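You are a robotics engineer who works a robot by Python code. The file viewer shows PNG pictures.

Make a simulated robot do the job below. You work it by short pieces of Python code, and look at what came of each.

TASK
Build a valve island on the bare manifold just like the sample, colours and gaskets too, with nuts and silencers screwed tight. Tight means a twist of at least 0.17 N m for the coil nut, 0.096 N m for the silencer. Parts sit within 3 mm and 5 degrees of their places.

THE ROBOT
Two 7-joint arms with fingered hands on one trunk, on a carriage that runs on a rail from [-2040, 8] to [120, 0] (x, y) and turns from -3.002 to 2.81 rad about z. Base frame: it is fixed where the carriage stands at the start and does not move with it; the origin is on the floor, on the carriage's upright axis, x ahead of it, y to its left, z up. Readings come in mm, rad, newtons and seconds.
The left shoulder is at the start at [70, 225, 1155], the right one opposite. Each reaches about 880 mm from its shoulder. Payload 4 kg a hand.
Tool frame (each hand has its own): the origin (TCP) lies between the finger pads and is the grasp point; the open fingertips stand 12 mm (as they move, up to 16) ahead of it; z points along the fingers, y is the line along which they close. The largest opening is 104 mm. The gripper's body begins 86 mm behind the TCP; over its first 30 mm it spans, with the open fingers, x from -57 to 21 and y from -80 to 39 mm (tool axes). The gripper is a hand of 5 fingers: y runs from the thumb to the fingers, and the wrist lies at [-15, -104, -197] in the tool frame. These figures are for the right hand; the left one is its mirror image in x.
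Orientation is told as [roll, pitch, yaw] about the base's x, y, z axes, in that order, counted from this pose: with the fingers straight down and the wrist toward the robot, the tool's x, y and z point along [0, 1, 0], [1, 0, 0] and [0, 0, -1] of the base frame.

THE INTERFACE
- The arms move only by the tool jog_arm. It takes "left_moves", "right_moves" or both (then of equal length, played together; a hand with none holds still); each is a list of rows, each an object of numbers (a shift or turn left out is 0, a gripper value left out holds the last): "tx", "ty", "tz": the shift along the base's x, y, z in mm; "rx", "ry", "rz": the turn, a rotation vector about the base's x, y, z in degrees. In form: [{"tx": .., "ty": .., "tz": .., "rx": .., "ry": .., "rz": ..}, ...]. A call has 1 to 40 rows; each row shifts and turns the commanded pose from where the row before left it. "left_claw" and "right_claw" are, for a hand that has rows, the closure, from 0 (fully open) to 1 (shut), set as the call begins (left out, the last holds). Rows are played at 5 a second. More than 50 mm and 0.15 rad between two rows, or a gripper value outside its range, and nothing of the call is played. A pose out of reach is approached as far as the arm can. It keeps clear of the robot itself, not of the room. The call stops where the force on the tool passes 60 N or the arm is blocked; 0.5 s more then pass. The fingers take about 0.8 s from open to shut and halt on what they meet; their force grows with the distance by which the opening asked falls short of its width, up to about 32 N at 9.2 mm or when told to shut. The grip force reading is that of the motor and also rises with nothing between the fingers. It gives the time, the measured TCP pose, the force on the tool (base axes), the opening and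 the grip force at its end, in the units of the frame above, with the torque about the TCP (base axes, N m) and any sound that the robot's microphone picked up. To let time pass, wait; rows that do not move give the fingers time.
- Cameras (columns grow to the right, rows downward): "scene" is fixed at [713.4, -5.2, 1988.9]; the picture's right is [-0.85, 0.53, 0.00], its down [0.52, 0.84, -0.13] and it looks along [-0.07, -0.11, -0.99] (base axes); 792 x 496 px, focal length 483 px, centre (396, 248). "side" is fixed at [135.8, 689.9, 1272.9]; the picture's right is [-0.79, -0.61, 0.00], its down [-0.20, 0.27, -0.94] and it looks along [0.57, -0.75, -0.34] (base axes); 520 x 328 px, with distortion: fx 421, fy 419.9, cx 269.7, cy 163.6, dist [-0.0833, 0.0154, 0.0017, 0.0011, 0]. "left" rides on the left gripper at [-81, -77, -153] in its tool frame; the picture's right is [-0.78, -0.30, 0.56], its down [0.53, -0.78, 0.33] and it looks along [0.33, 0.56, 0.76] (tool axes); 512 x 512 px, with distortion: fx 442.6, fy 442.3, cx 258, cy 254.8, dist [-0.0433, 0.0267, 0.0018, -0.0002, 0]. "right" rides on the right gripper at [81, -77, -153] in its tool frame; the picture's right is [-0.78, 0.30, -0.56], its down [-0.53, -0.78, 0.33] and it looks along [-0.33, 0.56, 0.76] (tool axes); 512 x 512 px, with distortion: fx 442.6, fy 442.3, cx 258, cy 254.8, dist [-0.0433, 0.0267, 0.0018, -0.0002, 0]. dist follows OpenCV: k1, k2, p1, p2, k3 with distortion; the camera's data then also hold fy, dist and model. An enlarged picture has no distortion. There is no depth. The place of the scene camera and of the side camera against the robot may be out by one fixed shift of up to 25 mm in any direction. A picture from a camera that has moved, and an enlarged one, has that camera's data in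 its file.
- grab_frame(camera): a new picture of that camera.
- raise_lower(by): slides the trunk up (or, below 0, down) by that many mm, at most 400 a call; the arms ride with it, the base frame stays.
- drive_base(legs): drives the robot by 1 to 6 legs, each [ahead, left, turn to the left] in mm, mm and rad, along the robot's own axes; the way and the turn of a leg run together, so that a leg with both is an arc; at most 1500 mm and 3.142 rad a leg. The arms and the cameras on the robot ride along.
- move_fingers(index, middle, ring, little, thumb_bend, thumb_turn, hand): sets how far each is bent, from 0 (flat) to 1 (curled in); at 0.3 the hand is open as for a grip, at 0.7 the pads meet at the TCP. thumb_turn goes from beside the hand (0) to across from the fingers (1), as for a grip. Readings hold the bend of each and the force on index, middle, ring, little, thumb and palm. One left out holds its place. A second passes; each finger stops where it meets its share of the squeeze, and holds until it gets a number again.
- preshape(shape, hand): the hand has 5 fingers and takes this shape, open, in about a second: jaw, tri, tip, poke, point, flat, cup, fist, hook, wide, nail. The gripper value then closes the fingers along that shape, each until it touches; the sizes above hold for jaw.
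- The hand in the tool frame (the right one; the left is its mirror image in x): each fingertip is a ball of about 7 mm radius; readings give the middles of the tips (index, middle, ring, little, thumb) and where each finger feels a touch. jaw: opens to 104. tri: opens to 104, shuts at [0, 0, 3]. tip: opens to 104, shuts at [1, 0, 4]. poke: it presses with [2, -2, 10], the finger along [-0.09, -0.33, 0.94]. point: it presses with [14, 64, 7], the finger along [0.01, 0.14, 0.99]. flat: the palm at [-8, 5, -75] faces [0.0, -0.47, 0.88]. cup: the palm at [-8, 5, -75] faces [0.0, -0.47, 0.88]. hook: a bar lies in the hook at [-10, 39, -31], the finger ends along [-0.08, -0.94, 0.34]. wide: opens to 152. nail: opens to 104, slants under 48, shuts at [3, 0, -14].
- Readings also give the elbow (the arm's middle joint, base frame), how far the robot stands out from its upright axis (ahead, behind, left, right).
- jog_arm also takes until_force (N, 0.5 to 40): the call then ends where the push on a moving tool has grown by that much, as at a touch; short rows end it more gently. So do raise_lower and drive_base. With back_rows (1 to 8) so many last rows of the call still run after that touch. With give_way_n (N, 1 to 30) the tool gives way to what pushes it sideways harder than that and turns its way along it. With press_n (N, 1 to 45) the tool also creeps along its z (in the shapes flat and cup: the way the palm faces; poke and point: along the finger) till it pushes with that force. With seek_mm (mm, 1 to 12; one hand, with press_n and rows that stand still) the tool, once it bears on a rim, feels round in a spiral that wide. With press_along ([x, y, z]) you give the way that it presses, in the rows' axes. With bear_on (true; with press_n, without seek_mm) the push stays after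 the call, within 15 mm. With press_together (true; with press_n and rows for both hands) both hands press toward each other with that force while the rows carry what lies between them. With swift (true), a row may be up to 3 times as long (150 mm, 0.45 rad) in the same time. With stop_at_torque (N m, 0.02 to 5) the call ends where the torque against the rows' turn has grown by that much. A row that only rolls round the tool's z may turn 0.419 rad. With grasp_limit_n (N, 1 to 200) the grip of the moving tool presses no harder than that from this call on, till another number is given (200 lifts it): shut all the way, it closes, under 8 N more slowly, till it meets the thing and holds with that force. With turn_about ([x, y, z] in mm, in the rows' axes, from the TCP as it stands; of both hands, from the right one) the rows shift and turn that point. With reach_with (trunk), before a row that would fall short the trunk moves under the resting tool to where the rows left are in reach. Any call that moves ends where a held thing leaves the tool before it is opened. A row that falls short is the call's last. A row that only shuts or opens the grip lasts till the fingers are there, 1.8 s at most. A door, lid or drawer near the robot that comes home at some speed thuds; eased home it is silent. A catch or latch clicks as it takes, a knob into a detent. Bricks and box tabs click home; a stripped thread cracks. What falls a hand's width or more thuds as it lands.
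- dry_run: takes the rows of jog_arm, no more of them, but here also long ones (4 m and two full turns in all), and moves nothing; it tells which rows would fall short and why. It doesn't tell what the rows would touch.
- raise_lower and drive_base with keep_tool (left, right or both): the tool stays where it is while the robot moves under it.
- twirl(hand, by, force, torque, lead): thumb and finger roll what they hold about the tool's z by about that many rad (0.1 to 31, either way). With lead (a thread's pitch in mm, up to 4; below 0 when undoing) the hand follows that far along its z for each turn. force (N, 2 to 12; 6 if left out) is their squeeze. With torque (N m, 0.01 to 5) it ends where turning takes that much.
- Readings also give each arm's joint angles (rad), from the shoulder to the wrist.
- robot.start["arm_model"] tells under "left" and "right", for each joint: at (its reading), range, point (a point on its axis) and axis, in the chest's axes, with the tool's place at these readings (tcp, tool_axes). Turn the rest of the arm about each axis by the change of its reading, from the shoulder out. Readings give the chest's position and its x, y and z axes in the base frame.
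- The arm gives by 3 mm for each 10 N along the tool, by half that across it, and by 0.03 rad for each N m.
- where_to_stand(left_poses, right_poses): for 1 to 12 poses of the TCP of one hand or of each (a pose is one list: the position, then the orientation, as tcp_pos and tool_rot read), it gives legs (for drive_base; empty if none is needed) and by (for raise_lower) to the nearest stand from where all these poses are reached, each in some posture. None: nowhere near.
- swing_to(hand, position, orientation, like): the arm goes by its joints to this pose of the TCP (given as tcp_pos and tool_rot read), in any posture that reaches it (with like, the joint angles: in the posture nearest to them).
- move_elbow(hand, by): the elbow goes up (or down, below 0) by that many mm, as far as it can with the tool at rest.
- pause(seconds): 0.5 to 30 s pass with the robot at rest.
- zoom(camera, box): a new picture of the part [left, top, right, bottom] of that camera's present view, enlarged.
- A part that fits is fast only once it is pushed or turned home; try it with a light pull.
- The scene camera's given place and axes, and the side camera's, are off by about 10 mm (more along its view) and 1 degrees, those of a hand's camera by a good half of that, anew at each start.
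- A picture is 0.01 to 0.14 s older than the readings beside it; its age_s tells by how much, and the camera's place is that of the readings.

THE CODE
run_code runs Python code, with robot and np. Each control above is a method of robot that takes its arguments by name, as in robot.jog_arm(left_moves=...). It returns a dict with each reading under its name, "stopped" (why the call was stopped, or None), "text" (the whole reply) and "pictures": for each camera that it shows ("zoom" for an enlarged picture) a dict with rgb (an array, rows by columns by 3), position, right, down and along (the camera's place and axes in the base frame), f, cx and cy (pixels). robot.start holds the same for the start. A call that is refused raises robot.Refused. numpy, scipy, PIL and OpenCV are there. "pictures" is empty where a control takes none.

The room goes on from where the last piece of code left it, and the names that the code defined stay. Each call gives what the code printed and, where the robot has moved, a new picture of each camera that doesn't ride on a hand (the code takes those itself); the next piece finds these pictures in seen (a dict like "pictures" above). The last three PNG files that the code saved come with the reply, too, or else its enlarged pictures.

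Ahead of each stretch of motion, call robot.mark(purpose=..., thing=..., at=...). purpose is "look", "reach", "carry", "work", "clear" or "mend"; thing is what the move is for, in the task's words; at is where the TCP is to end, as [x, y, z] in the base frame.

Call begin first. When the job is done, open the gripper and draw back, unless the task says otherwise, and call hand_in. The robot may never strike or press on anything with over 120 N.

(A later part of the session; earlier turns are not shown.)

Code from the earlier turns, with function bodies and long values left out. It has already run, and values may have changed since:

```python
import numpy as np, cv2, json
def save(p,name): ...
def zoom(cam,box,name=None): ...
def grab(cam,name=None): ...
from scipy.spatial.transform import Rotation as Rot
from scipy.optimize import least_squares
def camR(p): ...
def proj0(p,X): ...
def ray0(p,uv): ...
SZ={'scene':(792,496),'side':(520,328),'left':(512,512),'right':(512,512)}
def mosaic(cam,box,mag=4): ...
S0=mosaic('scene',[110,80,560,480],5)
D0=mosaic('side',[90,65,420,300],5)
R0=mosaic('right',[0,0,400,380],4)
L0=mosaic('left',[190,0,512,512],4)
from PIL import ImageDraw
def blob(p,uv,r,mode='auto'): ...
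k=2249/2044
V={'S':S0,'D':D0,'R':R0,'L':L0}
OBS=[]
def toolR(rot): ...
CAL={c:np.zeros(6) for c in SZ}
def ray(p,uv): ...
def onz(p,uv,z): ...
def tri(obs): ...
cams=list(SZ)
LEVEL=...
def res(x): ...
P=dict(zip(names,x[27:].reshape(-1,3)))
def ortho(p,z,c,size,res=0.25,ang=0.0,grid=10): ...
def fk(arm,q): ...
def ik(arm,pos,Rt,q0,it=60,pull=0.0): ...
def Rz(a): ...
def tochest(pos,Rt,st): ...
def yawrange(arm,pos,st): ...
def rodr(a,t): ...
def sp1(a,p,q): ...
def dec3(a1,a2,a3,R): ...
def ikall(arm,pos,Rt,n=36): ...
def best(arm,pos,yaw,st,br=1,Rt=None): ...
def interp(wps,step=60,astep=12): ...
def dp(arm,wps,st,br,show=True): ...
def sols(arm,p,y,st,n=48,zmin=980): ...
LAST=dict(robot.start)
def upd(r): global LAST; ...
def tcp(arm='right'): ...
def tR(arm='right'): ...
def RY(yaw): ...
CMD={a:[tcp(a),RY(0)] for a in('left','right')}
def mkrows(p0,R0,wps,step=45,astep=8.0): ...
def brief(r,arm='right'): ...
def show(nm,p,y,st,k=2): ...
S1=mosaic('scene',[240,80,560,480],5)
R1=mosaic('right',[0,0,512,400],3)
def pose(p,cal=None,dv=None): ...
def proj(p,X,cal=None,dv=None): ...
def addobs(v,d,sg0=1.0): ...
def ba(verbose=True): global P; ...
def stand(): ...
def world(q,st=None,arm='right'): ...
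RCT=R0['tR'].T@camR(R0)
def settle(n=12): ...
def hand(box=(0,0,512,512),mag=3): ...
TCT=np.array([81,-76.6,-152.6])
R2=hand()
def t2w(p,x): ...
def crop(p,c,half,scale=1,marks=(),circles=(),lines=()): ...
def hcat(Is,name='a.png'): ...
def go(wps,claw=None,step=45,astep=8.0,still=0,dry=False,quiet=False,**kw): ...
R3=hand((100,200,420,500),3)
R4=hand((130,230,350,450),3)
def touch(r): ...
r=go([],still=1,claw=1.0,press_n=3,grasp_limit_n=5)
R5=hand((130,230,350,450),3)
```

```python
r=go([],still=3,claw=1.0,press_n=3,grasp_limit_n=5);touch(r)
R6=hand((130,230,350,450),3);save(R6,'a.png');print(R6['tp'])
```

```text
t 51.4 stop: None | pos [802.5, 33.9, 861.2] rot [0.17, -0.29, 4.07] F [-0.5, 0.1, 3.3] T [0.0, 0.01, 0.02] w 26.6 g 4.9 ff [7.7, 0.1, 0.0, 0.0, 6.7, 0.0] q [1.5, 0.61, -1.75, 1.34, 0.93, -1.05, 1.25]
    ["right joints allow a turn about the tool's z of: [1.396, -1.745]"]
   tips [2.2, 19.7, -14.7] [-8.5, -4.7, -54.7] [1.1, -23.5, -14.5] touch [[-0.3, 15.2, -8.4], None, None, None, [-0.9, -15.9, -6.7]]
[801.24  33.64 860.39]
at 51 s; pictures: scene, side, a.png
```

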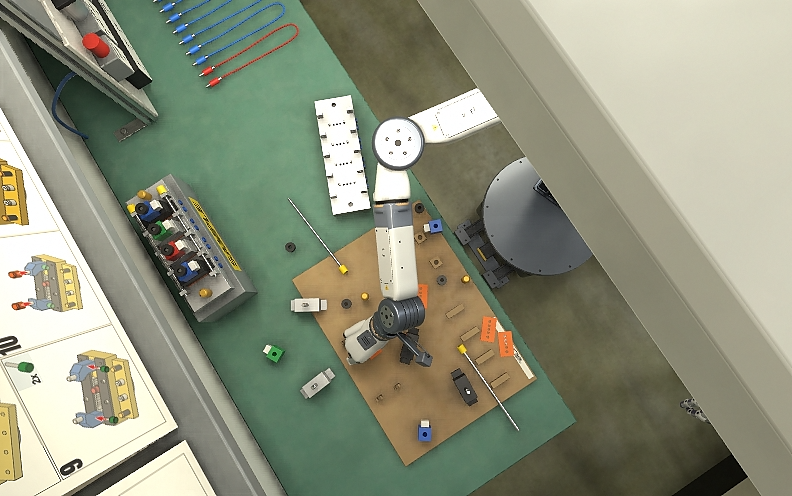

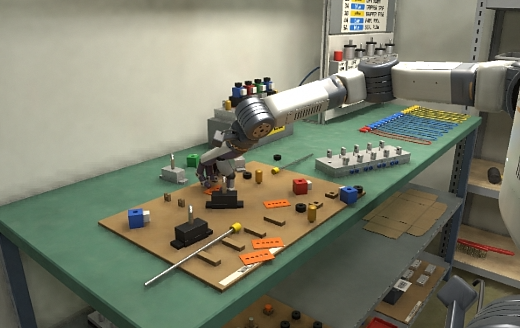

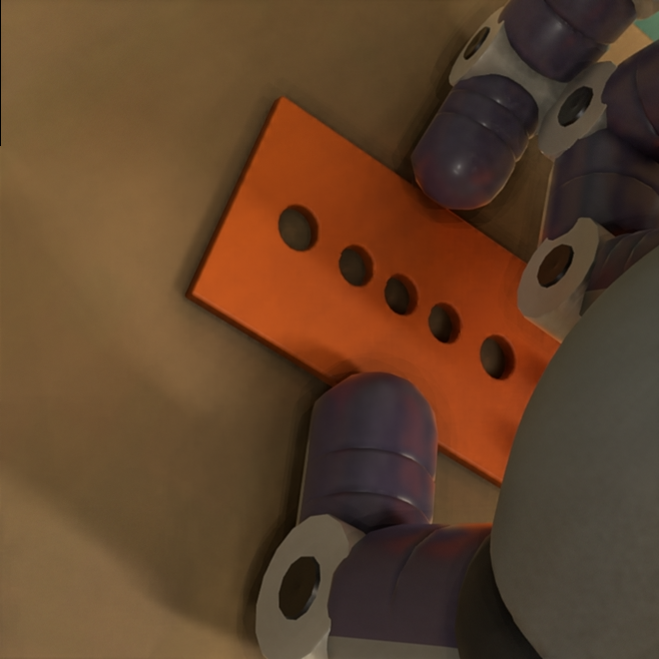

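```python
EXTRA_Z={'gA1':(869.6,0.4)}
import inspect
def ba(verbose=True):
    global P
    names=sorted({o[1] for o in OBS})
    for n in names:
        if n not in P: P[n]=tri([(V[v],uv) for v,m,uv,s in OBS if m==n])[0]
    hv=[v for v in V if V[v]['cam'] in('left','right')]
    idx={n:i for i,n in enumerate(names)}
    G={v:([idx[o[1]] for o in OBS if o[0]==v],np.array([o[2] for o in OBS if o[0]==v]),np.array([o[3] for o in OBS if o[0]==v])) for v in V}
    n0=27+6*len(hv)
    def res(x):
        cal={c:x[6*i:6*i+6] for i,c in enumerate(cams)}; sh=x[24:27]; dv=dict(zip(hv,x[27:n0].reshape(-1,6))); X=x[n0:].reshape(-1,3)
        r=[((proj(V[v],X[i],cal,dv.get(v))-uv)/s[:,None]).ravel() for v,(i,uv,s) in G.items() if len(i)]
        for c,v in (('scene','S'),('side','D')):
            r.append((cal[c][:3]-sh@V[v]['_R'])/[6,6,10]); r.append(cal[c][3:]/0.01)
        r.append(sh/12)
        for c in ('left','right'): r.append(cal[c][:3]/3.5); r.append(cal[c][3:]/0.006)
        for v in hv: r.append(dv[v]/([0.45]*3+[0.001]*3))
        for g in LEVEL:
            z=np.array([X[idx[n]][2] for n in g if n in idx]); r.append((z-z.mean())/0.1)
        for n,(z,s) in EXTRA_Z.items(): r.append([(X[idx[n]][2]-z)/s])
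        return np.concatenate(r)
    x0=np.r_[np.concatenate([CAL[c] for c in cams]),np.zeros(3),np.concatenate([V[v].get('dv',np.zeros(6)) for v in hv]),np.concatenate([P[n] for n in names])]
    sol=least_squares(res,x0,loss='soft_l1',f_scale=2.0,x_scale='jac',max_nfev=30);x=sol.x
    C=np.linalg.inv(sol.jac.T@sol.jac);sd=np.sqrt(np.diag(C))
    for i,c in enumerate(cams):
        CAL[c]=x[6*i:6*i+6]
        if verbose and c=='right': print(c,CAL[c][:3],np.degrees(CAL[c][3:]),'sd',sd[6*i:6*i+3],np.degrees(sd[6*i+3:6*i+6]))
    for v,d in zip(hv,x[27:n0].reshape(-1,6)):
        V[v]['dv']=d
        if verbose and v in hv[-3:]: print(' dv',v,d[:3],d[3:]*1000)
    P.update(zip(names,x[n0:].reshape(-1,3)))
    bad=[(v,n,(proj(V[v],P[n])[0]-uv).round(1).tolist()) for v,n,uv,s in OBS if np.linalg.norm(proj(V[v],P[n])[0]-uv)>3.5*s]
    print('cost',round(sol.cost,1),'n',len(OBS),'bad',bad)
    for n in('h1','h4','gA1'): print(n,P[n],sd[n0+3*idx[n]:n0+3*idx[n]+3])
    print('h1-h4',np.linalg.norm(P['h1']-P['h4']),'p1-p4',np.linalg.norm(P['p1']-P['p4']))
ba()
robot.mark(purpose='carry',thing='gasket',at=[642,-312,905])
p=CMD['right'][0]
r=go([((p[0],p[1],893),None)],step=8);touch(r)
R7=hand((130,230,350,450),3);save(R7,'a.png');print(R7['tp'])
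uv=proj(D0,tcp())[0];c=(uv-[D0['cx'],D0['cy']])/D0['f']*421+[269.7,163.6]
z=zoom('side',[int(c[0]-43),int(c[1]-27),int(c[0]+43),int(c[1]+27)],'b.png')
```

```text
right [ 2.1   1.47 -3.14] [-0.18  0.03 -0.68] sd [1.46 1.64 1.26] [0.07 0.07 0.08]
 dv R2 [0.36 0.11 0.33] [-0.41 -0.12  0.2 ]
 dv R3 [ 0.16 -0.37  0.15] [-0.08 -0.02  0.24]
 dv R4 [-0.81  0.19 -0.4 ] [ 0.04 -0.01 -0.14]
cost 44.8 n 131 bad []
h1 [ 660.13 -267.12  888.87] [1.79 1.66 0.55]
h4 [ 563.81 -498.04  888.86] [1.87 1.74 0.55]
gA1 [802.82  16.45 869.51] [1.75 1.68 0.4 ]
h1-h4 250.20607141813866 p1-p4 150.12328613473022
t 52.6 stop: None | pos [802.4, 32.9, 891.2] rot [0.06, -0.17, 3.95] F [0.1, -0.2, -0.6] T [-0.03, 0.01, 0.0] w 26.0 g 4.5 ff [4.5, 0.1, 0.0, 0.0, 4.7, 0.0] q [1.54, 0.63, -1.72, 1.36, 0.96, -1.1, 1.22]
    ["right joints allow a turn about the tool's z of: [1.396, -1.745]"]
   tips [1.6, 20.1, -13.4] [-9.0, -3.4, -57.2] [2.2, -22.7, -14.4] touch [[-1.8, 14.8, -7.9], None, None, None, [-2.6, -16.5, -6.9]]
[801.43  33.07 890.26]
at 53 s; pictures: scene, side, a.png, b.png
```

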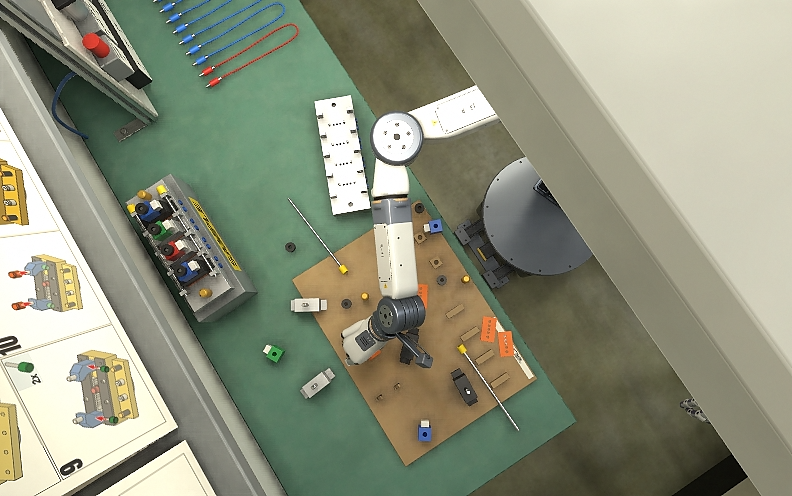

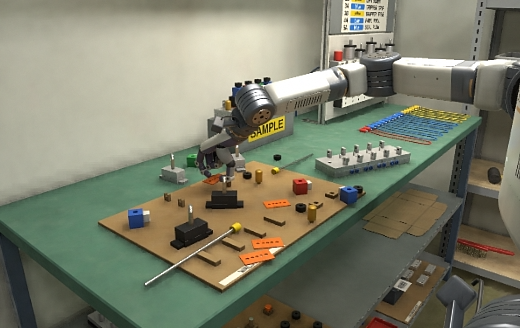

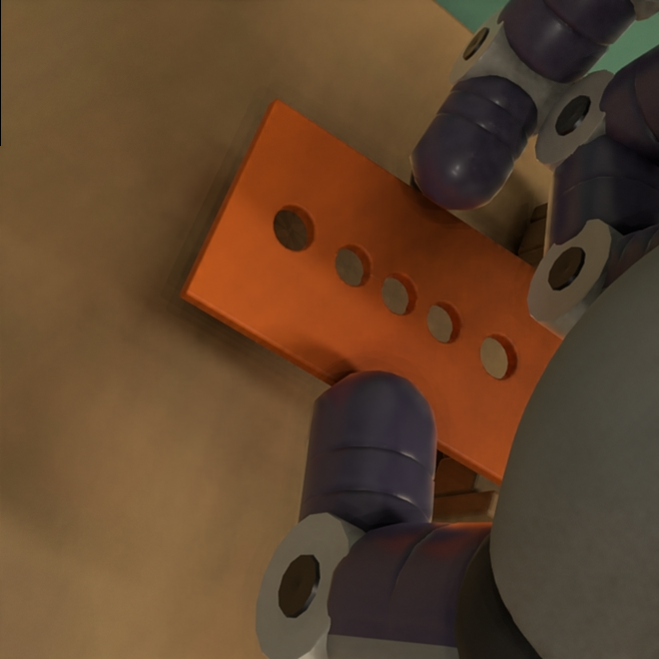

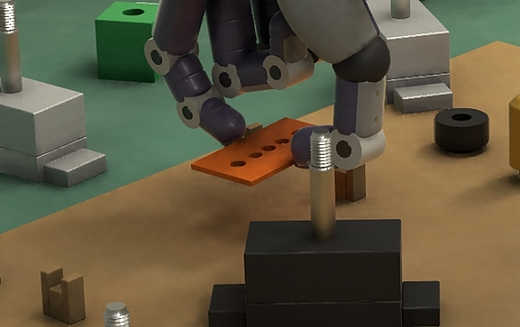

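```python
def Box(c,s,skip=()): return ('box',np.array(c,float),np.array(s,float),skip)
def Cyl(c,r,h,ax=2,rims=(1,1)): return ('cyl',np.array(c,float),r,h,ax,rims)   # c = centre of the low end
def Hole(c,r,ax=2,sg=1): return ('hole',np.array(c,float),r,ax,sg)
E3=np.eye(3)
def samples(prims,cam,ds=2.0,counts=None):
    """edge points of the model (object frame) for a camera at cam (object frame): pts, tangents, visible"""
    Pt=[];Tn=[];Vs=[];Ow=[];cn=[];it=iter(counts) if counts is not None else None
    def N(L):
        n=next(it) if it else max(3,int(L/ds)); cn.append(n); return n
    for k,pr in enumerate(prims):
        n0=sum(len(a) for a in Pt)
        if pr[0]=='box':
            _,c,s,skip=pr
            for a in range(3):
                b,d=[i for i in range(3) if i!=a]
                for sb in(-1,1):
                    for sd in(-1,1):
                        n=N(s[a]);t=(np.linspace(0.1,0.9,n)-0.5)*s[a]
                        q=c+E3[b]*sb*s[b]/2+E3[d]*sd*s[d]/2+t[:,None]*E3[a]
                        w=cam-q;w/=np.linalg.norm(w,axis=1)[:,None]
                        vis=(w[:,b]*sb>0.03)|(w[:,d]*sd>0.03)
                        if 'bottom' in skip and a!=2 and d==2 and sd==-1: vis[:]=False
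                        Pt.append(q);Tn.append(np.tile(E3[a],(n,1)));Vs.append(vis)
        elif pr[0]=='cyl':
            _,c,r,h,ax,rims=pr;e1,e2,e3=E3[(ax+1)%3],E3[(ax+2)%3],E3[ax]
            for end in(0,1):
                n=max(12,N(2*np.pi*r*1.5));th=np.arange(n)*2*np.pi/n;rad=np.cos(th)[:,None]*e1+np.sin(th)[:,None]*e2
                q=c+e3*h*end+r*rad;w=cam-q
                Pt.append(q);Tn.append(np.cross(e3,rad));Vs.append((((w*rad).sum(1)>0)|(w@e3*(2*end-1)>0))&bool(rims[end]))
            w=cam-c;w=w-e3*(w@e3);sdir=np.cross(e3,w/np.linalg.norm(w))
            for sg in(-1,1):
                n=N(h);Pt.append(c+sg*r*sdir+np.linspace(0.12,0.88,n)[:,None]*h*e3);Tn.append(np.tile(e3,(n,1)));Vs.append(np.full(n,np.linalg.norm(w)>0.15*np.linalg.norm(cam-c)))
        else:
            _,c,r,ax,sg=pr;e1,e2,e3=E3[(ax+1)%3],E3[(ax+2)%3],E3[ax]
            n=max(12,N(2*np.pi*r*1.5));th=np.arange(n)*2*np.pi/n;rad=np.cos(th)[:,None]*e1+np.sin(th)[:,None]*e2
            q=c+r*rad;w=cam-q;Pt.append(q);Tn.append(np.cross(e3,rad));Vs.append(w@e3*sg>0.1*np.linalg.norm(w,axis=1))
        Ow.append(np.full(sum(len(a) for a in Pt)-n0,k))
    return np.concatenate(Pt),np.concatenate(Tn),np.concatenate(Vs),np.concatenate(Ow),cn
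def hidden(prims,Q,cam,own=None,m=0.15):
    h=np.zeros(len(Q),bool);D=cam-Q
    for k,pr in enumerate(prims):
        if pr[0]=='box':
            lo=pr[1]-pr[2]/2+m;hi=pr[1]+pr[2]/2-m
            with np.errstate(all='ignore'):
                a=(lo-Q)/D;b=(hi-Q)/D
            t0=np.minimum(a,b).max(1);t1=np.maximum(a,b).min(1);x=(t1>np.maximum(t0,0))&(t0<1)
        elif pr[0]=='cyl':
            _,c,r,hh,ax,_=pr;o=[i for i in range(3) if i!=ax];p=(Q-c)[:,o];d=D[:,o]
            A=(d*d).sum(1)+1e-12;B=(p*d).sum(1);C=(p*p).sum(1)-(r-m)**2;dis=B*B-A*C;s=np.sqrt(np.maximum(dis,0))
            with np.errstate(all='ignore'):
                a=(c[ax]+m-Q[:,ax])/D[:,ax];b=(c[ax]+hh-m-Q[:,ax])/D[:,ax]
            t0=np.maximum((-B-s)/A,np.minimum(a,b));t1=np.minimum((-B+s)/A,np.maximum(a,b));x=(dis>0)&(t1>np.maximum(t0,0))
        else: continue
        if own is not None: x&=own!=k
        h|=x
    return h
def Tm(x): return np.array(x[:3]),Rz(np.radians(x[5]))@Rot.from_euler('xy',x[3:5],degrees=True).as_matrix()
def prep(p):
    if '_g' not in p:
        im=np.array(p['rgb']).astype(np.float32);p['_g']=cv2.GaussianBlur(np.sqrt(im+4)*16,(0,0),0.9)
    return p['_g']
def visible(prims,x,p,occ=(),ds=2.0):
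    t,R=Tm(x);camw=pose(p)[0];cam=(camw-t)@R
    Q,Tn,vs,ow,cn=samples(prims,cam,ds);vs=vs&~hidden(prims,Q,cam,ow);W=Q@R.T+t
    for pr2,x2 in occ:
        t2,R2_=Tm(x2);vs&=~hidden(pr2,(W-t2)@R2_,(camw-t2)@R2_,m=-0.5)
    uv=proj(p,W);H,Wd=p['rgb'].shape[:2];vs&=(uv[:,0]>8)&(uv[:,0]<Wd-8)&(uv[:,1]>8)&(uv[:,1]<H-8)
    if p.get('mask') is not None:
        vs&=~p['mask'][uv[:,1].clip(0,H-1).astype(int),uv[:,0].clip(0,Wd-1).astype(int)]
    return W,Tn@R.T,vs,uv,cn
def fit(model,x0,views,par=None,free=(),sig=(5,5,5,3,3,5),ranges=(2.0,1.2,0.8,0.5),occ=(),ds=2.0,verbose=True):
    """model(par)->prims; x=(x,y,z,rx,ry,yaw deg); free: names of the size parameters to fit; ranges in mm"""
    par=dict(par or {});x0=np.array(x0,float);x=x0.copy();free=list(free);p0=np.array([par[k] for k in free],float);pv=p0.copy()
    for rg in ranges:
        M=[]
        for p in views:
            W,Tn,vs,uv,cn=visible(model({**par,**dict(zip(free,pv))}),x,p,occ,ds)
            if not vs.any(): continue
            tn=proj(p,W+0.1*Tn)-uv;L=np.linalg.norm(tn,axis=1);tn/=L[:,None]+1e-9;nr=np.c_[-tn[:,1],tn[:,0]]
            ppm=p['f']/np.linalg.norm(W.mean(0)-pose(p)[0]);k=max(2.0,rg*ppm);s=np.arange(-k-1,k+1.01,0.25)
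            i=np.where(vs)[0];g=prep(p);prof=0
            for off in(-1,0,1):
                c=(uv[i]+off*tn[i])[:,None]+s[None,:,None]*nr[i][:,None]
                prof=prof+cv2.remap(g,c[...,0].astype(np.float32),c[...,1].astype(np.float32),cv2.INTER_LINEAR)/3
            gr=np.linalg.norm(prof[:,4:]-prof[:,:-4],axis=2);ss=s[2:-2]
            pk=(gr[:,1:-1]>=gr[:,:-2])&(gr[:,1:-1]>=gr[:,2:]);sc=gr[:,1:-1]*pk*np.exp(-0.5*(ss[1:-1]/(0.7*k))**2)
            j=sc.argmax(1)+1;gm=gr[np.arange(len(i)),j];ok=(gm>3.5)&(sc.max(1)>0)
            M.append((p,cn,i[ok],(uv[i]+ss[j][:,None]*nr[i])[ok],nr[i][ok],np.minimum(gm[ok]/12,1)))
        def res(z):
            t,R=Tm(z[:6]);pr=model({**par,**dict(zip(free,z[6:]))});r=[]
            for p,cn,i,tg,nr,w in M:
                Q=samples(pr,(pose(p)[0]-t)@R,ds,cn)[0][i]
                r.append(((proj(p,Q@R.T+t)-tg)*nr).sum(1)*w)
            return np.concatenate(r+[(z[:6]-x0)/sig,(z[6:]-p0)/2])
        sol=least_squares(res,np.r_[x,pv],loss='cauchy',f_scale=0.7 if rg<1.1 else 1.5,max_nfev=20);x=sol.x[:6];pv=sol.x[6:]
    rr=sol.fun[:-6-len(free)];sd=np.sqrt(np.diag(np.linalg.inv(sol.jac.T@sol.jac)))
    par.update(zip(free,map(float,pv)))
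    if verbose: print('fit',x,'sd',sd[:6],'n',[len(m[2]) for m in M],'inl %.2f'%(np.abs(rr)<1).mean(),{k:round(par[k],2) for k in free})
    return x,par
def overlay(p,items,c=None,half=None,size=600,occ=()):
    U=[]
    for prims,x in items:
        W,Tn,vs,uv,cn=visible(prims,x,p,occ,1.5);U.append(uv[vs])
    A=np.concatenate(U)
    if c is None: c=(A.min(0)+A.max(0))/2
    if half is None: half=int((A.max(0)-A.min(0)).max()/2+25)
    sc=size/(2*half);I=crop(p,c,half,sc);d=ImageDraw.Draw(I);x0,y0=int(c[0]-half),int(c[1]-half)
    for k,u in enumerate(U):
        for a,b in (u-[x0,y0]+0.5)*sc-0.5: d.ellipse([a-0.8,b-0.8,a+0.8,b+0.8],fill=[(0,255,255),(255,0,255),(255,255,0)][k%3])
    return I
# manifold: origin top centre, object x = toward the back, y = toward station 1
def manifold(q):
    L=[Box((0,0,-q['H']/2),(q['W'],q['L'],q['H']),('bottom',))]
    for s in(1,-1): L.append(Hole((0,s*q['hy'],0),q['hr']))
    for i in range(4):
        y=(1.5-i)*q['p']
        for v in(-1,0,1): L.append(Hole((v*q['ox'],y,0),q['or']))
        for v in(-1,1): L.append(Cyl((v*q['px'],y,0),q['pr'],q['ph'],rims=(1,0)))
    for i in range(5):
        y=(2-i)*q['p']
        for v in(-1,1):
            L.append(Box((v*q['tx'],y,q['th']/2),(q['tw'],q['tt'],q['th'])))
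            for s in(1,-1): L.append(Hole((v*q['tx'],y+s*q['tt']/2,q['rz']),q['rr'],1,s))
    return L
MP=dict(H=23,W=89.5,L=284,hy=125,hr=5.5,p=50,ox=8.3,px=18,pr=2.5,ph=10,tx=37,th=22,tw=14,tt=8,rz=15,rr=3.8);MP['or']=2.3
c=(P['h1']+P['h4'])/2;d=P['h1']-P['h4'];xm=np.r_[c,0,0,np.degrees(np.arctan2(d[1],d[0]))-90]
xm,MP=fit(manifold,xm,[S0,D0,R0],MP,[k for k in MP if k not in('H','ph')],sig=(1,1,1,.05,.05,1))
hcat([overlay(R0,[(manifold(MP),xm)],size=900),overlay(D0,[(manifold(MP),xm)],size=900)])
```

```text
fit [ 612.09 -382.58  888.87    0.     -0.04  -22.66] sd [0.02 0.02 0.03 0.02 0.04 0.01] n [1345, 1223, 1256] inl 0.93 {'W': 89.77, 'L': 283.92, 'hy': 125.01, 'hr': 5.49, 'p': 50.02, 'ox': 8.02, 'px': 18.0, 'pr': 2.43, 'tx': 35.99, 'th': 21.63, 'tw': 13.68, 'tt': 7.68, 'rz': 15.21, 'rr': 3.46, 'or': 2.4}
at 53 s; pictures: a.png
```

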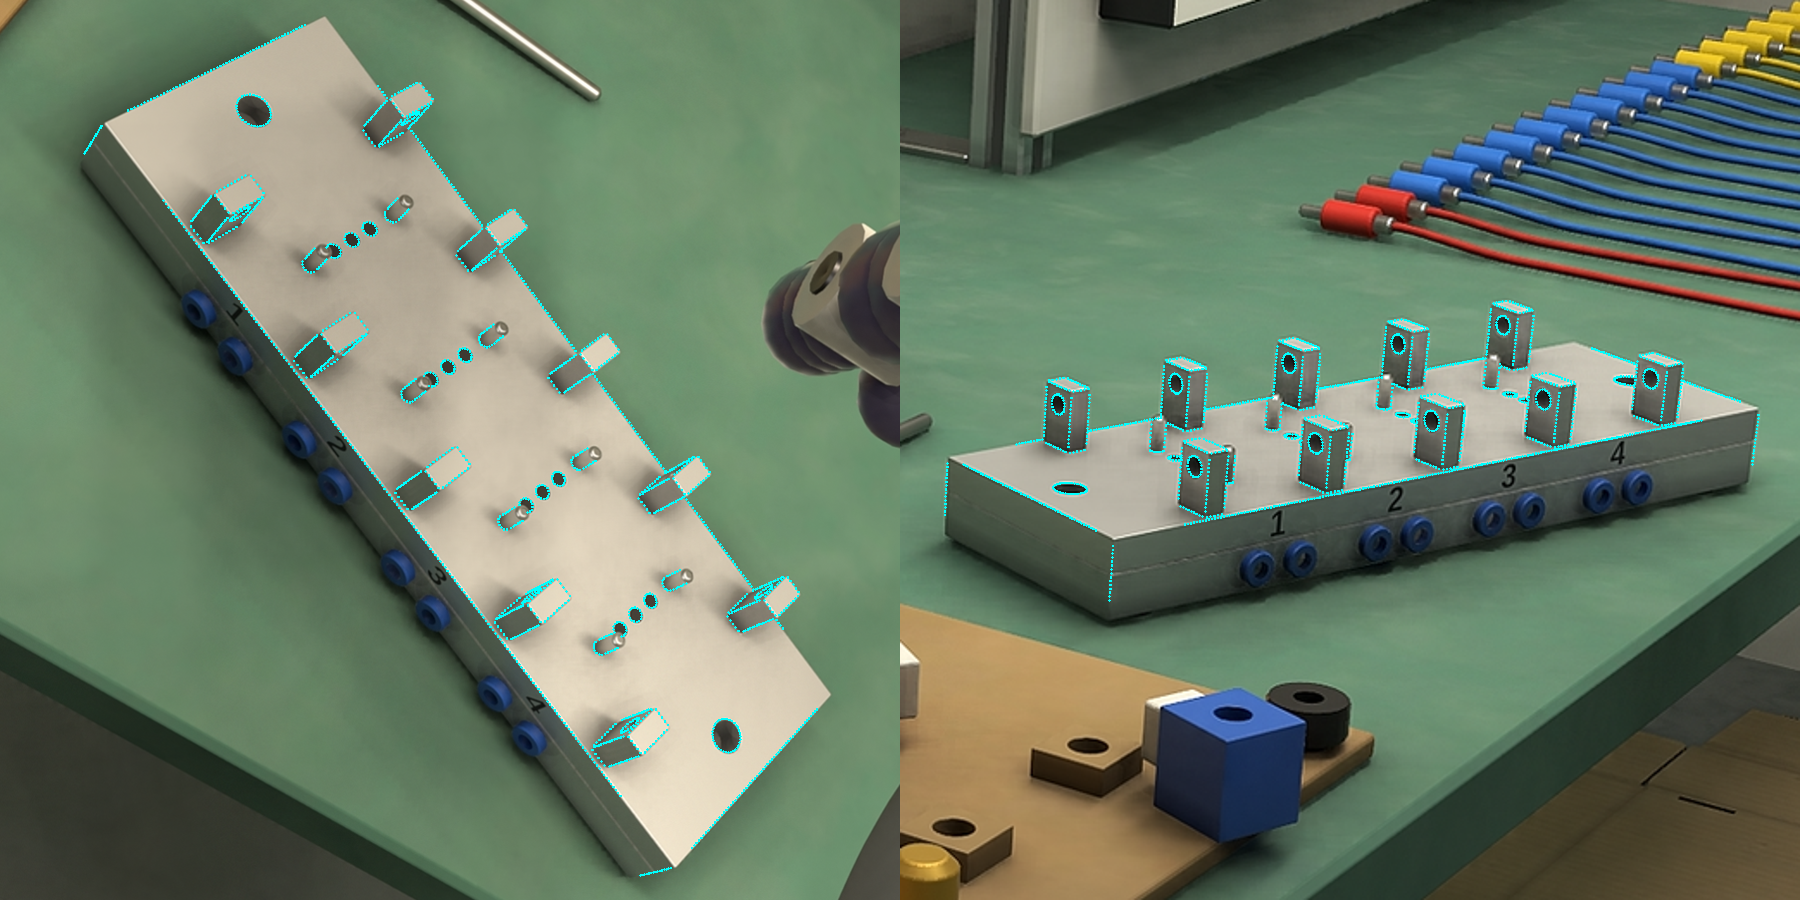

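```python
ZB=867.6;ZT=861.6
def gasket(q): return [Box((0,0,q['t']/2),(q['L'],q['W'],q['t']))]+[Hole((s*18,0,q['t']),q['r']) for s in(1,-1)]+[Hole((s*q['o'],0,q['t']),q['r2']) for s in(1,0,-1)]
def valve(q): return [Box((0,0,q['H']/2),(q['L'],q['W'],q['H']))]+[Box((s*(q['L']/2+q['fl']/2),0,q['fh']/2),(q['fl'],q['fw'],q['fh'])) for s in(1,-1)]+[Cyl((0,0,q['H']),q['r'],q['h1'],rims=(1,0)),Cyl((0,0,q['H']+q['h1']),q['r2'],q['h2'],rims=(0,1))]
def coil(q): return [Box((0,0,q['H']/2),(q['L'],q['W'],q['H'])),Box((-(q['L']+q['cl'])/2,0,q['cz']),(q['cl'],q['cw'],q['ch'])),Hole((0,0,q['H']),q['r'])]
def nut(q): return [Cyl((0,0,0),q['R'],q['H']),Hole((0,0,q['H']),q['r'])]
def sil(q): return [Cyl((0,0,q['h0']),q['R'],q['H'],rims=(1,0)),Cyl((0,0,0),q['r'],q['h0'],rims=(1,0)),Hole((0,0,q['top']),q['rt'])]
def rod(q): return [Cyl((0,-q['kl']/2,0),q['R'],q['kl'],ax=1),Cyl((0,q['kl']/2,0),q['r'],q['L'],ax=1,rims=(0,1))]
OB={}
def ang(a,b): return np.degrees(np.arctan2(b[1]-a[1],b[0]-a[0]))
FL=(3,3,1,.3,.3,5)
GP=dict(t=2,L=56,W=31.6,r=3.2,o=8,r2=2.9)
c=(P['gA1']+P['gA2'])/2
OB['gA'],GP=fit(gasket,[c[0],c[1],ZB,0,0,ang(P['gA1'],P['gA2'])],[R2,R3,L0,S1],GP,['L','W','r','o','r2'],sig=FL)
for n,c,a in[('gB',(P['gB1']+P['gB2'])/2,55),('gC',(550.5,150),51),('gD',(P['gD1']+P['gD2'])/2,63)]:
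    OB[n],_=fit(gasket,[c[0],c[1],ZB,0,0,a],[S1,D0],GP,sig=FL,ranges=(3,2,1.2,.8,.5))
VP=dict(H=30,L=56,W=30,fl=14,fw=23,fh=10,r=4.5,h1=27,r2=4,h2=14)
OB['K2'],VP=fit(valve,[*P['stK2'][:2],ZB,0,0,88],[S1,D0],VP,[k for k in VP if k!='h1'],sig=FL,ranges=(3,2,1.2,.8,.5))
OB['G2'],VP2=fit(valve,[*P['stG2'][:2],ZT,0,0,3],[S1,D0,L0,R2,R1],VP,[k for k in VP if k!='h1'],sig=FL,ranges=(3,2,1.2,.8,.5))
OB['K1'],_=fit(valve,[*P['stK1'][:2],ZB,0,0,42],[S1,D0,L0,R1],VP,[k for k in VP if k!='h1'],sig=FL,ranges=(3,2,1.2,.8,.5))
OB['G1'],_=fit(valve,[*P['stG1'][:2],ZB,0,0,-32],[S1,D0,L0,R1,R0],VP2,sig=(3,3,3,5,5,5),ranges=(3,2,1.2,.8,.5))
CP=dict(H=29,L=28,W=28,cl=12,cw=17,ch=17,cz=16,r=5.3)
OB['red'],CP=fit(coil,[*P['cR'][:2],ZB,0,0,55],[S1,D0,R1],CP,list(CP),sig=FL,ranges=(3,2,1.2,.8,.5))
OB['b2'],_=fit(coil,[*P['cB2'][:2],ZB,0,0,55],[S1,D0],CP,sig=FL,ranges=(3,2,1.2,.8,.5))
OB['b1'],_=fit(coil,[*P['cB1'][:2],ZB,0,0,163],[S1,D0,R1],CP,sig=(3,3,3,3,3,5),ranges=(3,2,1.2,.8,.5))
OB['green'],_=fit(coil,[*P['cG'][:2],ZT,0,0,118],[S1,D0,R1,L0],CP,sig=FL,ranges=(3,2,1.2,.8,.5))
NP=dict(R=11.7,H=12,r=4.3)
OB['nutV'],NP=fit(nut,[*P['nutV'][:2],ZB,0,0,0],[S1,D0,R1,L0,R0],NP,list(NP),sig=(3,3,1,.3,.3,.01))
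for n,z in(('nutG',ZT),('nutM',ZB),('nutE',ZB)): OB[n],_=fit(nut,[*P[n][:2],z,0,0,0],[S1,D0],NP,sig=(3,3,2,3,3,.01))
SP=dict(h0=7,R=9,H=27,r=4.5,top=36,rt=6)
OB['silV'],SP=fit(sil,[*P['silV'][:2],ZB,0,0,0],[S1,D0,R1,L0,R0],SP,['h0','R','r','top','rt'],sig=(3,3,.2,.3,.3,.01))
c=onz(S0,np.array([1615,903])*k,ZB+36);OB['silE'],_=fit(sil,[c[0],c[1],ZB,0,0,0],[S1,D0],SP,['h0','r'],sig=(3,3,.2,.3,.3,.01))
hcat([overlay(D0,[(valve(VP),OB['K2'])],size=450),overlay(R2,[(valve(VP2),OB['G2'])],size=450),overlay(R1,[(coil(CP),OB['red'])],size=450),overlay(D0,[(sil(SP),OB['silE']),(nut(NP),OB['nutM'])],size=450)])
```

```text
fit [801.66  34.42 867.5   -1.19  -0.25  93.93] sd [0.03 0.02 0.07 0.36 0.17 0.08] n [202, 181, 202, 184] inl 0.95 {'L': 55.73, 'W': 31.45, 'r': 3.14, 'o': 7.98, 'r2': 2.81}
fit [638.46   3.08 867.45  -0.47   0.08  54.99] sd [0.05 0.06 0.06 0.24 0.17 0.2 ] n [184, 202] inl 1.00 {}
fit [547.02 152.41 867.52  -0.59   0.05  48.68] sd [0.05 0.05 0.05 0.21 0.17 0.19] n [184, 202] inl 0.96 {}
fit [532.21 201.48 867.51  -0.61   0.1   62.62] sd [0.05 0.05 0.05 0.2  0.15 0.17] n [202, 202] inl 0.97 {}
fit [667.46 230.01 867.48  -0.29   0.02  86.23] sd [0.07 0.07 0.09 0.13 0.1  0.11] n [263, 289] inl 0.88 {'H': 31.44, 'L': 55.27, 'W': 29.61, 'fl': 14.11, 'fw': 23.91, 'fh': 7.38, 'r': 4.38, 'r2': 3.05, 'h2': 12.1}
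fit [946.31  41.89 860.23   0.04  -0.07   4.73] sd [0.07 0.04 0.17 0.06 0.1  0.06] n [234, 283, 256, 266, 265] inl 0.93 {'H': 30.6, 'L': 55.88, 'W': 29.68, 'fl': 13.87, 'fw': 23.62, 'fh': 6.37, 'r': 4.37, 'r2': 2.87, 'h2': 14.32}
fit [721.86  83.84 867.53   0.1   -0.04  41.35] sd [0.05 0.05 0.09 0.09 0.08 0.08] n [198, 278, 236, 226] inl 0.84 {'H': 31.29, 'L': 55.62, 'W': 29.83, 'fl': 13.95, 'fw': 24.03, 'fh': 7.1, 'r': 4.49, 'r2': 3.82, 'h2': 12.42}
fit [ 868.93 -120.85  867.82    0.03    0.13  -31.73] sd [0.06 0.04 0.07 0.07 0.09 0.06] n [246, 271, 256, 272, 204] inl 0.91 {}
fit [635.31 -84.78 867.37  -0.01  -0.46  53.56] sd [0.09 0.09 0.14 0.17 0.21 0.18] n [137, 174, 197] inl 0.94 {'H': 29.55, 'L': 27.71, 'W': 27.63, 'cl': 12.89, 'cw': 17.47, 'ch': 16.86, 'cz': 16.77, 'r': 5.15}
fit [797.53 262.3  867.33  -0.26   0.03  55.77] sd [0.12 0.12 0.07 0.29 0.21 0.23] n [189, 167] inl 0.90 {}
fit [ 521.17 -114.43  867.39   -0.02    0.02  157.8 ] sd [0.1  0.09 0.06 0.21 0.22 0.21] n [181, 168, 100] inl 0.95 {}
fit [990.42 -66.98 859.13  -0.37  -0.09 118.2 ] sd [0.1  0.06 0.08 0.21 0.15 0.15] n [176, 152, 175, 175] inl 0.97 {}
fit [793.19 -75.63 867.41  -0.12   0.22   0.  ] sd [0.09 0.07 0.17 0.29 0.37 0.01] n [97, 107, 109, 103, 104] inl 0.88 {'R': 11.42, 'H': 13.48, 'r': 4.2}
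fit [ 835.49 -262.02  859.46   -0.74   -0.24   -0.  ] sd [0.15 0.16 0.11 0.64 0.64 0.01] n [110, 107] inl 0.88 {}
fit [576.49  -1.86 867.58  -0.08  -0.02  -0.  ] sd [0.13 0.15 0.09 0.55 0.58 0.01] n [97, 107] inl 0.88 {}
fit [ 526.61 -173.67  867.58   -0.72    0.94    0.  ] sd [0.15 0.15 0.11 0.62 0.65 0.01] n [109, 91] inl 0.82 {}
fit [747.43 -66.32 867.63   0.12  -0.87   0.  ] sd [0.13 0.09 0.2  0.21 0.29 0.01] n [44, 85, 73, 73, 77] inl 0.94 {'h0': 6.31, 'R': 8.82, 'r': 4.03, 'top': 36.47, 'rt': 5.81}
fit [530.75  26.36 867.64  -0.03  -0.15  -0.  ] sd [0.14 0.15 0.13 0.25 0.31 0.01] n [46, 84] inl 0.95 {'h0': 6.46, 'r': 4.35}
at 53 s; pictures: a.png
```

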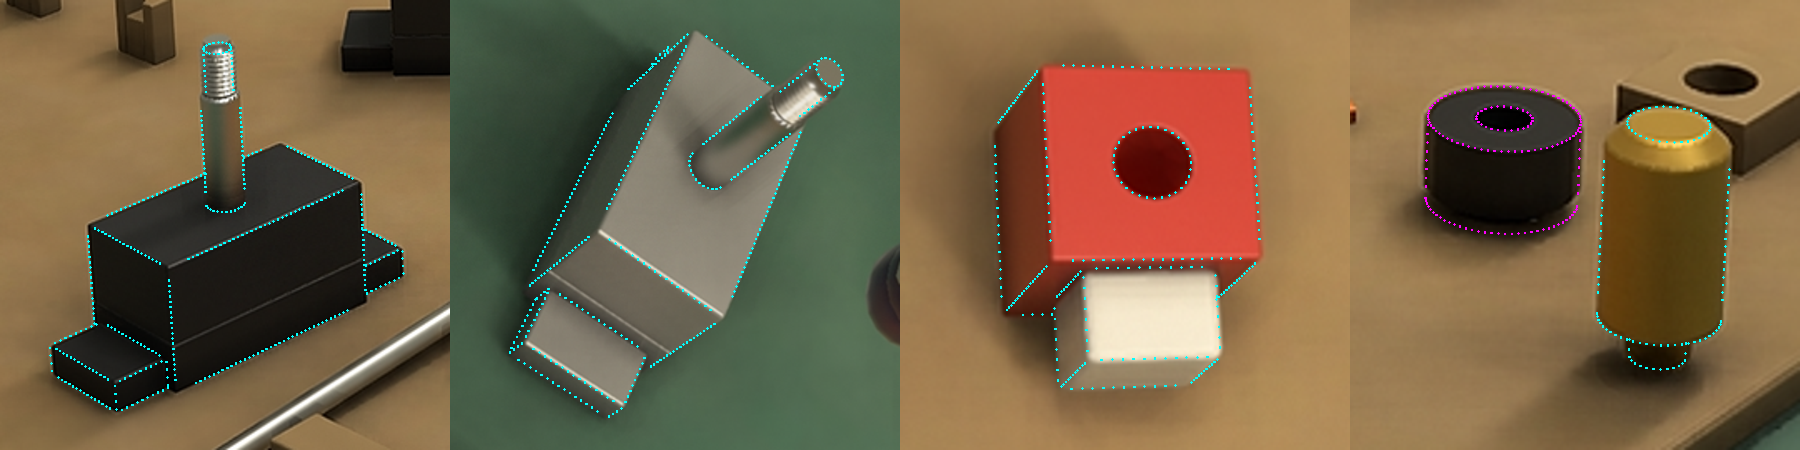

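```python
ZT=859.5
VP=dict(H=31.7,L=55.7,W=29.7,fl=14,fw=23.7,fh=7.7,r=4.4,h1=28,r2=3.8,h2=12)
POLY=(np.array([(836,1150),(880,1040),(960,950),(1060,895),(1000,800),(1060,690),(1100,560),(1200,505),(1600,690),(1600,1600),(1390,1600),(1260,1220),(990,1345),(890,1380),(790,1260)])-[R2['cx'],R2['cy']])/R2['f']
def setmask(p,tips=None):
    m=np.zeros(p['rgb'].shape[:2],np.uint8)
    cv2.fillPoly(m,[(POLY*p['f']+[p['cx'],p['cy']]).astype(np.int32)],1)
    ft=np.array(LAST['right_fingertips'] if tips is None else tips)
    for i,t in enumerate(ft):
        b=t+([0,-22,-6] if i==4 else [0,14,-16])
        uv=proj(p,t2w(p,[t,b]));r=9*p['f']/np.linalg.norm(t2w(p,t)[0]-pose(p)[0])
        cv2.line(m,tuple(map(int,uv[0])),tuple(map(int,uv[1])),1,int(2*r))
    p['mask']=m>0
def hand(box=(0,0,512,512),mag=3):
    settle()
    p=mosaic('right',list(box),mag)
    Rt=camR(p)@RCT.T; p['tR']=Rt; p['tp']=p['position']-Rt@TCT; setmask(p)
    return p
def toX(t,R):
    yaw=np.arctan2(R[1,0],R[0,0]);e=Rot.from_matrix(R).as_euler('xyz');return np.r_[t,np.degrees(e)]
def totool(p,x):
    t,R=Tm(x);return p['tR'].T@(t-p['tp']),p['tR'].T@R
def fromtool(p,h): return toX(p['tp']+p['tR']@h[0],p['tR']@h[1])
def fixed(cam,X,mag=6):
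    p0=S0 if cam=='scene' else D0;W,H=SZ[cam];uv=proj(p0,X)[0];n=(uv-[p0['cx'],p0['cy']])/p0['f']
    c=n*483.1+[396,248] if cam=='scene' else n*(1-0.0833*(n@n))*421+[269.7,163.6]
    w,h=W/mag,H/mag;l=np.clip(c[0]-w/2,0,W-w);t=np.clip(c[1]-h/2,0,H-h)
    p=dict(robot.zoom(camera=cam,box=[int(l),int(t),int(l+w),int(t+h)])['pictures']['zoom']);p['cam']=cam;p['cx']-=0.5;p['cy']-=0.5
    return p
def mpt(v): t,R=Tm(xm);return t+R@np.array(v,float)
def station(i): return mpt((0,(2.5-i)*50,0))
setmask(R7)
c=t2w(R7,[0,0,-7.0])[0]
xg,_=fit(gasket,[*c,0,0,93.9],[R7],GP,sig=(3,3,1,5,5,5))
hg=totool(R7,xg);print(hg[0],Rot.from_matrix(hg[1]).as_euler('xyz',degrees=True))
Dz=fixed('side',c);xg2,_=fit(gasket,xg,[R7,Dz],GP,sig=(3,3,1,5,5,5))
hcat([overlay(R7,[(gasket(GP),xg)],size=500),overlay(Dz,[(gasket(GP),xg)],size=500)])
s=station(1);print(s)
wp=[((800,25,935),None,30),((770,-50,965),14),((690,-230,960),52),((s[0]+3,s[1]+8,930),66),((s[0],s[1],903),67.3,15)]
go(wp,dry=True)
```

```text
fit [800.21  33.19 896.71  -0.38   2.26  93.27] sd [0.18 0.14 0.31 0.3  0.32 0.16] n [140] inl 0.94 {}
[ 0.22 -1.18 -6.46] [179.91  -2.36   0.81]
fit [800.51  32.96 896.16  -0.46   2.66  93.11] sd [0.05 0.04 0.07 0.19 0.15 0.12] n [140, 182] inl 0.93 {}
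[ 640.98 -313.36  888.87]
14 every row is in reach
at 53 s; pictures: scene, side, a.png
```

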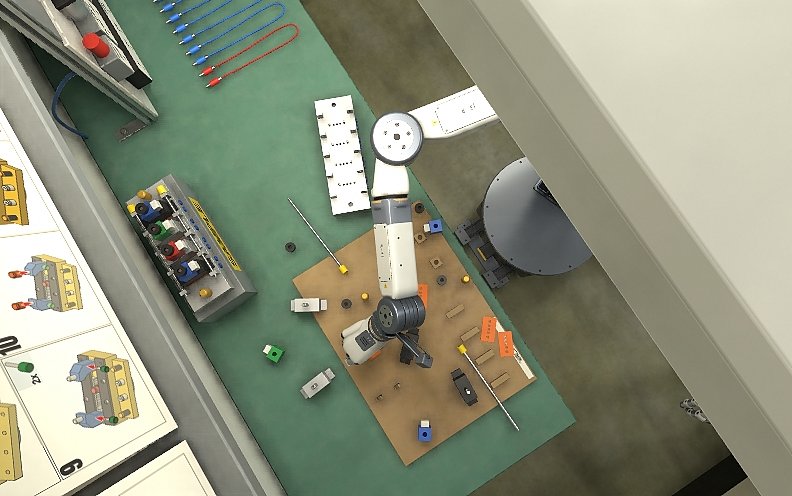

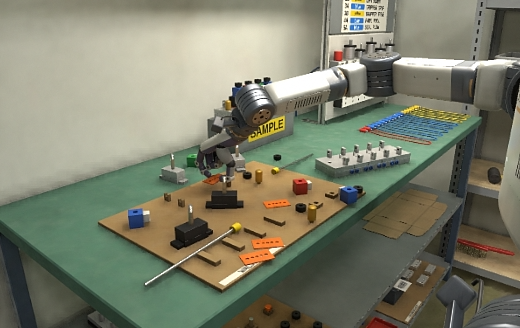

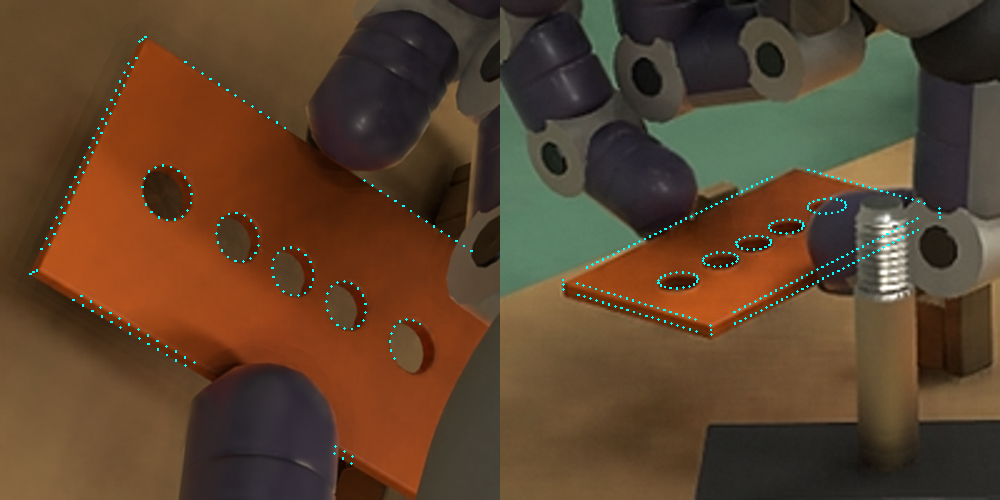

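```python
robot.mark(purpose='carry',thing='gasket',at=[641,-313,883])
r=go(wp,still=1);touch(r)
H=hand((0,60,400,512),3)
xg=fromtool(H,hg);xg,_=fit(gasket,xg,[H],GP,sig=(1,1,.5,3,3,3))
xm1,_=fit(manifold,xm,[H],MP,sig=(3,3,1,.1,.1,.3),ranges=(3,2,1.2,.8,.5),occ=[(gasket(GP),xg)])
print(xm1-xm,totool(H,xg)[0])
overlay(H,[(manifold(MP),xm1),(gasket(GP),xg)],size=1000,occ=[]).save('a.png')
```

```text
t 55.9 stop: None | pos [640.4, -313.2, 900.4] rot [0.11, 0.0, 67.21] F [-0.2, 0.3, -0.2] T [-0.03, 0.01, -0.01] w 26.0 g 4.7 ff [4.4, 0.0, 0.1, 0.0, 4.5, 0.1] q [1.46, 1.65, -1.65, 1.66, 2.11, -0.98, -1.02]
    ["right joints allow a turn about the tool's z of: [3.316, -2.443]"]
   tips [1.6, 20.1, -13.4] [-9.0, -3.4, -57.2] [2.2, -22.7, -14.4] touch [[-1.7, 15.1, -7.8], None, None, None, [-1.8, -15.9, -7.0]]
fit [ 638.37 -314.79  906.33    0.12    4.4   156.18] sd [0.18 0.09 0.27 0.29 0.33 0.16] n [140] inl 0.96 {}
fit [ 612.87 -381.88  888.96    0.03    0.16  -22.79] sd [0.05 0.03 0.13 0.05 0.07 0.02] n [382] inl 0.82 {}
[ 0.78  0.7   0.09  0.02  0.2  -0.14] [ 0.11 -1.19 -6.14]
at 56 s; pictures: scene, side, a.png
```

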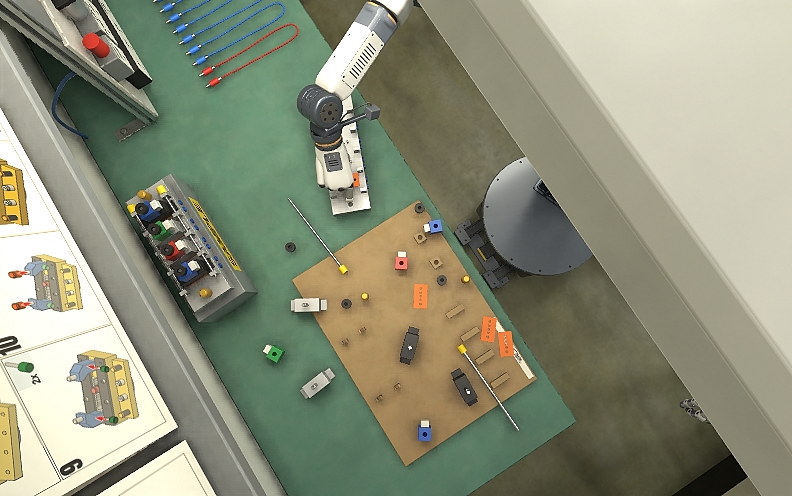

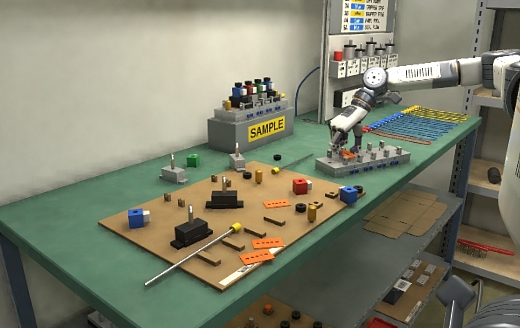

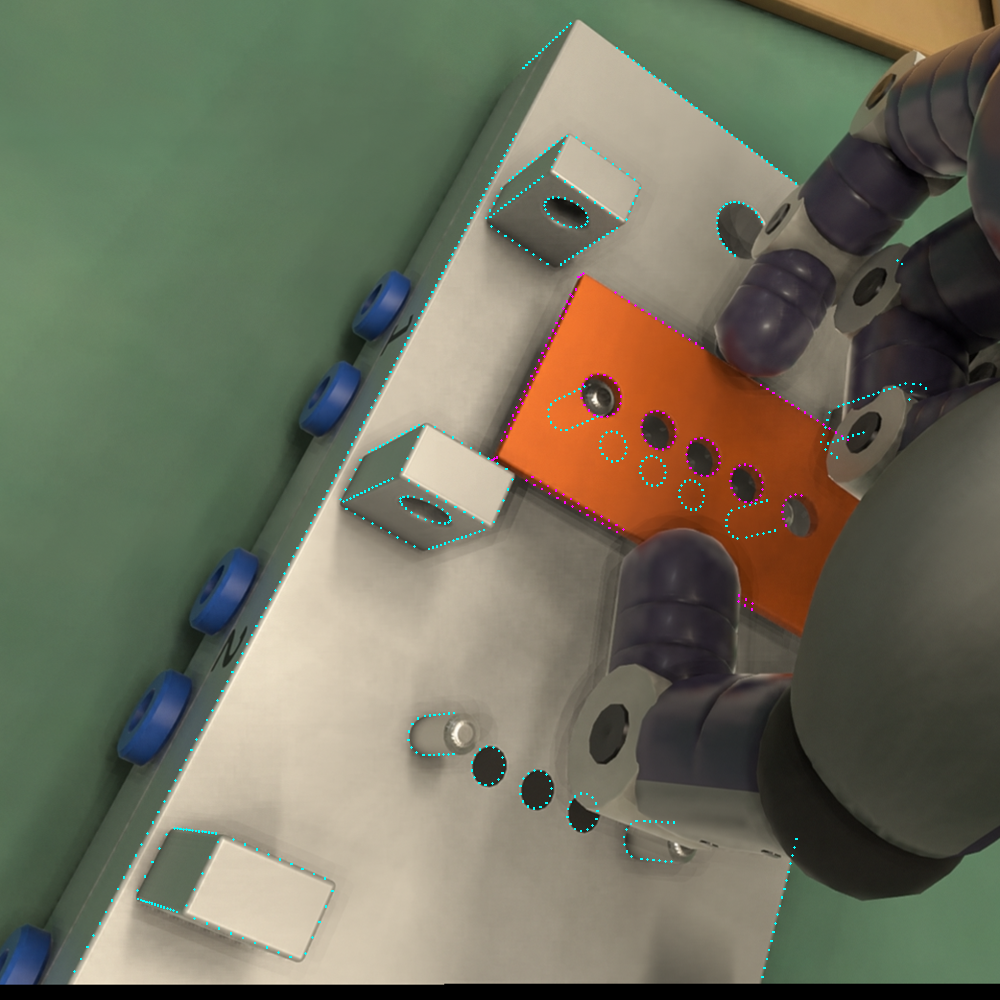

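```python
def relman(xo,xmv):
    t,R=Tm(xmv);to,Ro=Tm(xo);return toX(R.T@(to-t),R.T@Ro)
def corr(H,xo,xmv,tgt,yaw=None,sym=180,tilt=False):
    """commanded pose that brings object pose xo (as seen with manifold xmv) to tgt (manifold frame)"""
    t,R=Tm(xmv);goal=t+R@np.array(tgt,float);to,Ro=Tm(xo)
    dy=0 if yaw is None else (xmv[5]+yaw-xo[5]+sym/2)%sym-sym/2
    Rd=Rz(np.radians(dy))
    if tilt:
        Rd=Rz(np.radians(xo[5]+dy))@Ro.T
    ptool=goal+Rd@(H['tp']-to)
    return CMD['right'][0]+ptool-H['tp'],Rd@CMD['right'][1]
def look_gasket(i,side=True,img=True):
    global hg,xg,xm1,H
    H=hand((0,60,400,512),3)
    xg,_=fit(gasket,fromtool(H,hg),[H],GP,sig=(1,1,.5,3,3,3),ranges=(1.5,1,.7,.5),verbose=False);hg=totool(H,xg)
    xm1,_=fit(manifold,xm,[H],MP,sig=(3,3,1,.1,.1,.3),ranges=(3,2,1.2,.8,.5),occ=[(gasket(GP),xg)],verbose=False)
    print('hand: gasket rel. station',relman(xg,xm1)-[0,(2.5-i)*50,0,0,0,0],'man',xm1-xm,'in hand',hg[0])
    Is=[overlay(H,[(gasket(GP),xg)],size=600)]
    if side:
        Dz=fixed('side',xg[:3]);x2,_=fit(gasket,xg-np.r_[(xm1-xm)[:3],0,0,0],[Dz],GP,sig=(.3,.3,1,1,1,1),ranges=(1.5,1,.7,.5),occ=[(manifold(MP),xm)],verbose=False)
        print('side:',relman(x2,xm)-[0,(2.5-i)*50,0,0,0,0]);Is.append(overlay(Dz,[(gasket(GP),x2)],size=600))
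    if img: hcat(Is)
p,R=corr(H,xg,xm1,(0,75,15),0)
print(p-CMD['right'][0])
r=go([(p,R)],still=1)
look_gasket(1)
```

```text
[ 3.56  2.04 -2.33]
t 56.4 stop: None | pos [643.2, -312.6, 898.3] rot [0.06, 0.0, 68.18] F [-0.1, -0.3, 0.2] T [-0.01, 0.01, 0.0] w 26.0 g 5.5 ff [4.5, 0.0, 0.1, 0.1, 4.5, 0.1] q [1.46, 1.64, -1.65, 1.64, 2.12, -0.99, -1.05]
    ["right joints allow a turn about the tool's z of: [3.316, -2.269]"]
hand: gasket rel. station [ -0.84  -1.21  15.54   0.02   4.63 179.78] man [ 1.09  0.82  0.48 -0.06  0.28 -0.02] in hand [ 0.14 -1.24 -6.22]
side: [ -0.16  -0.9   14.91   1.     5.2  179.95]
at 56 s; pictures: scene, side, a.png
```

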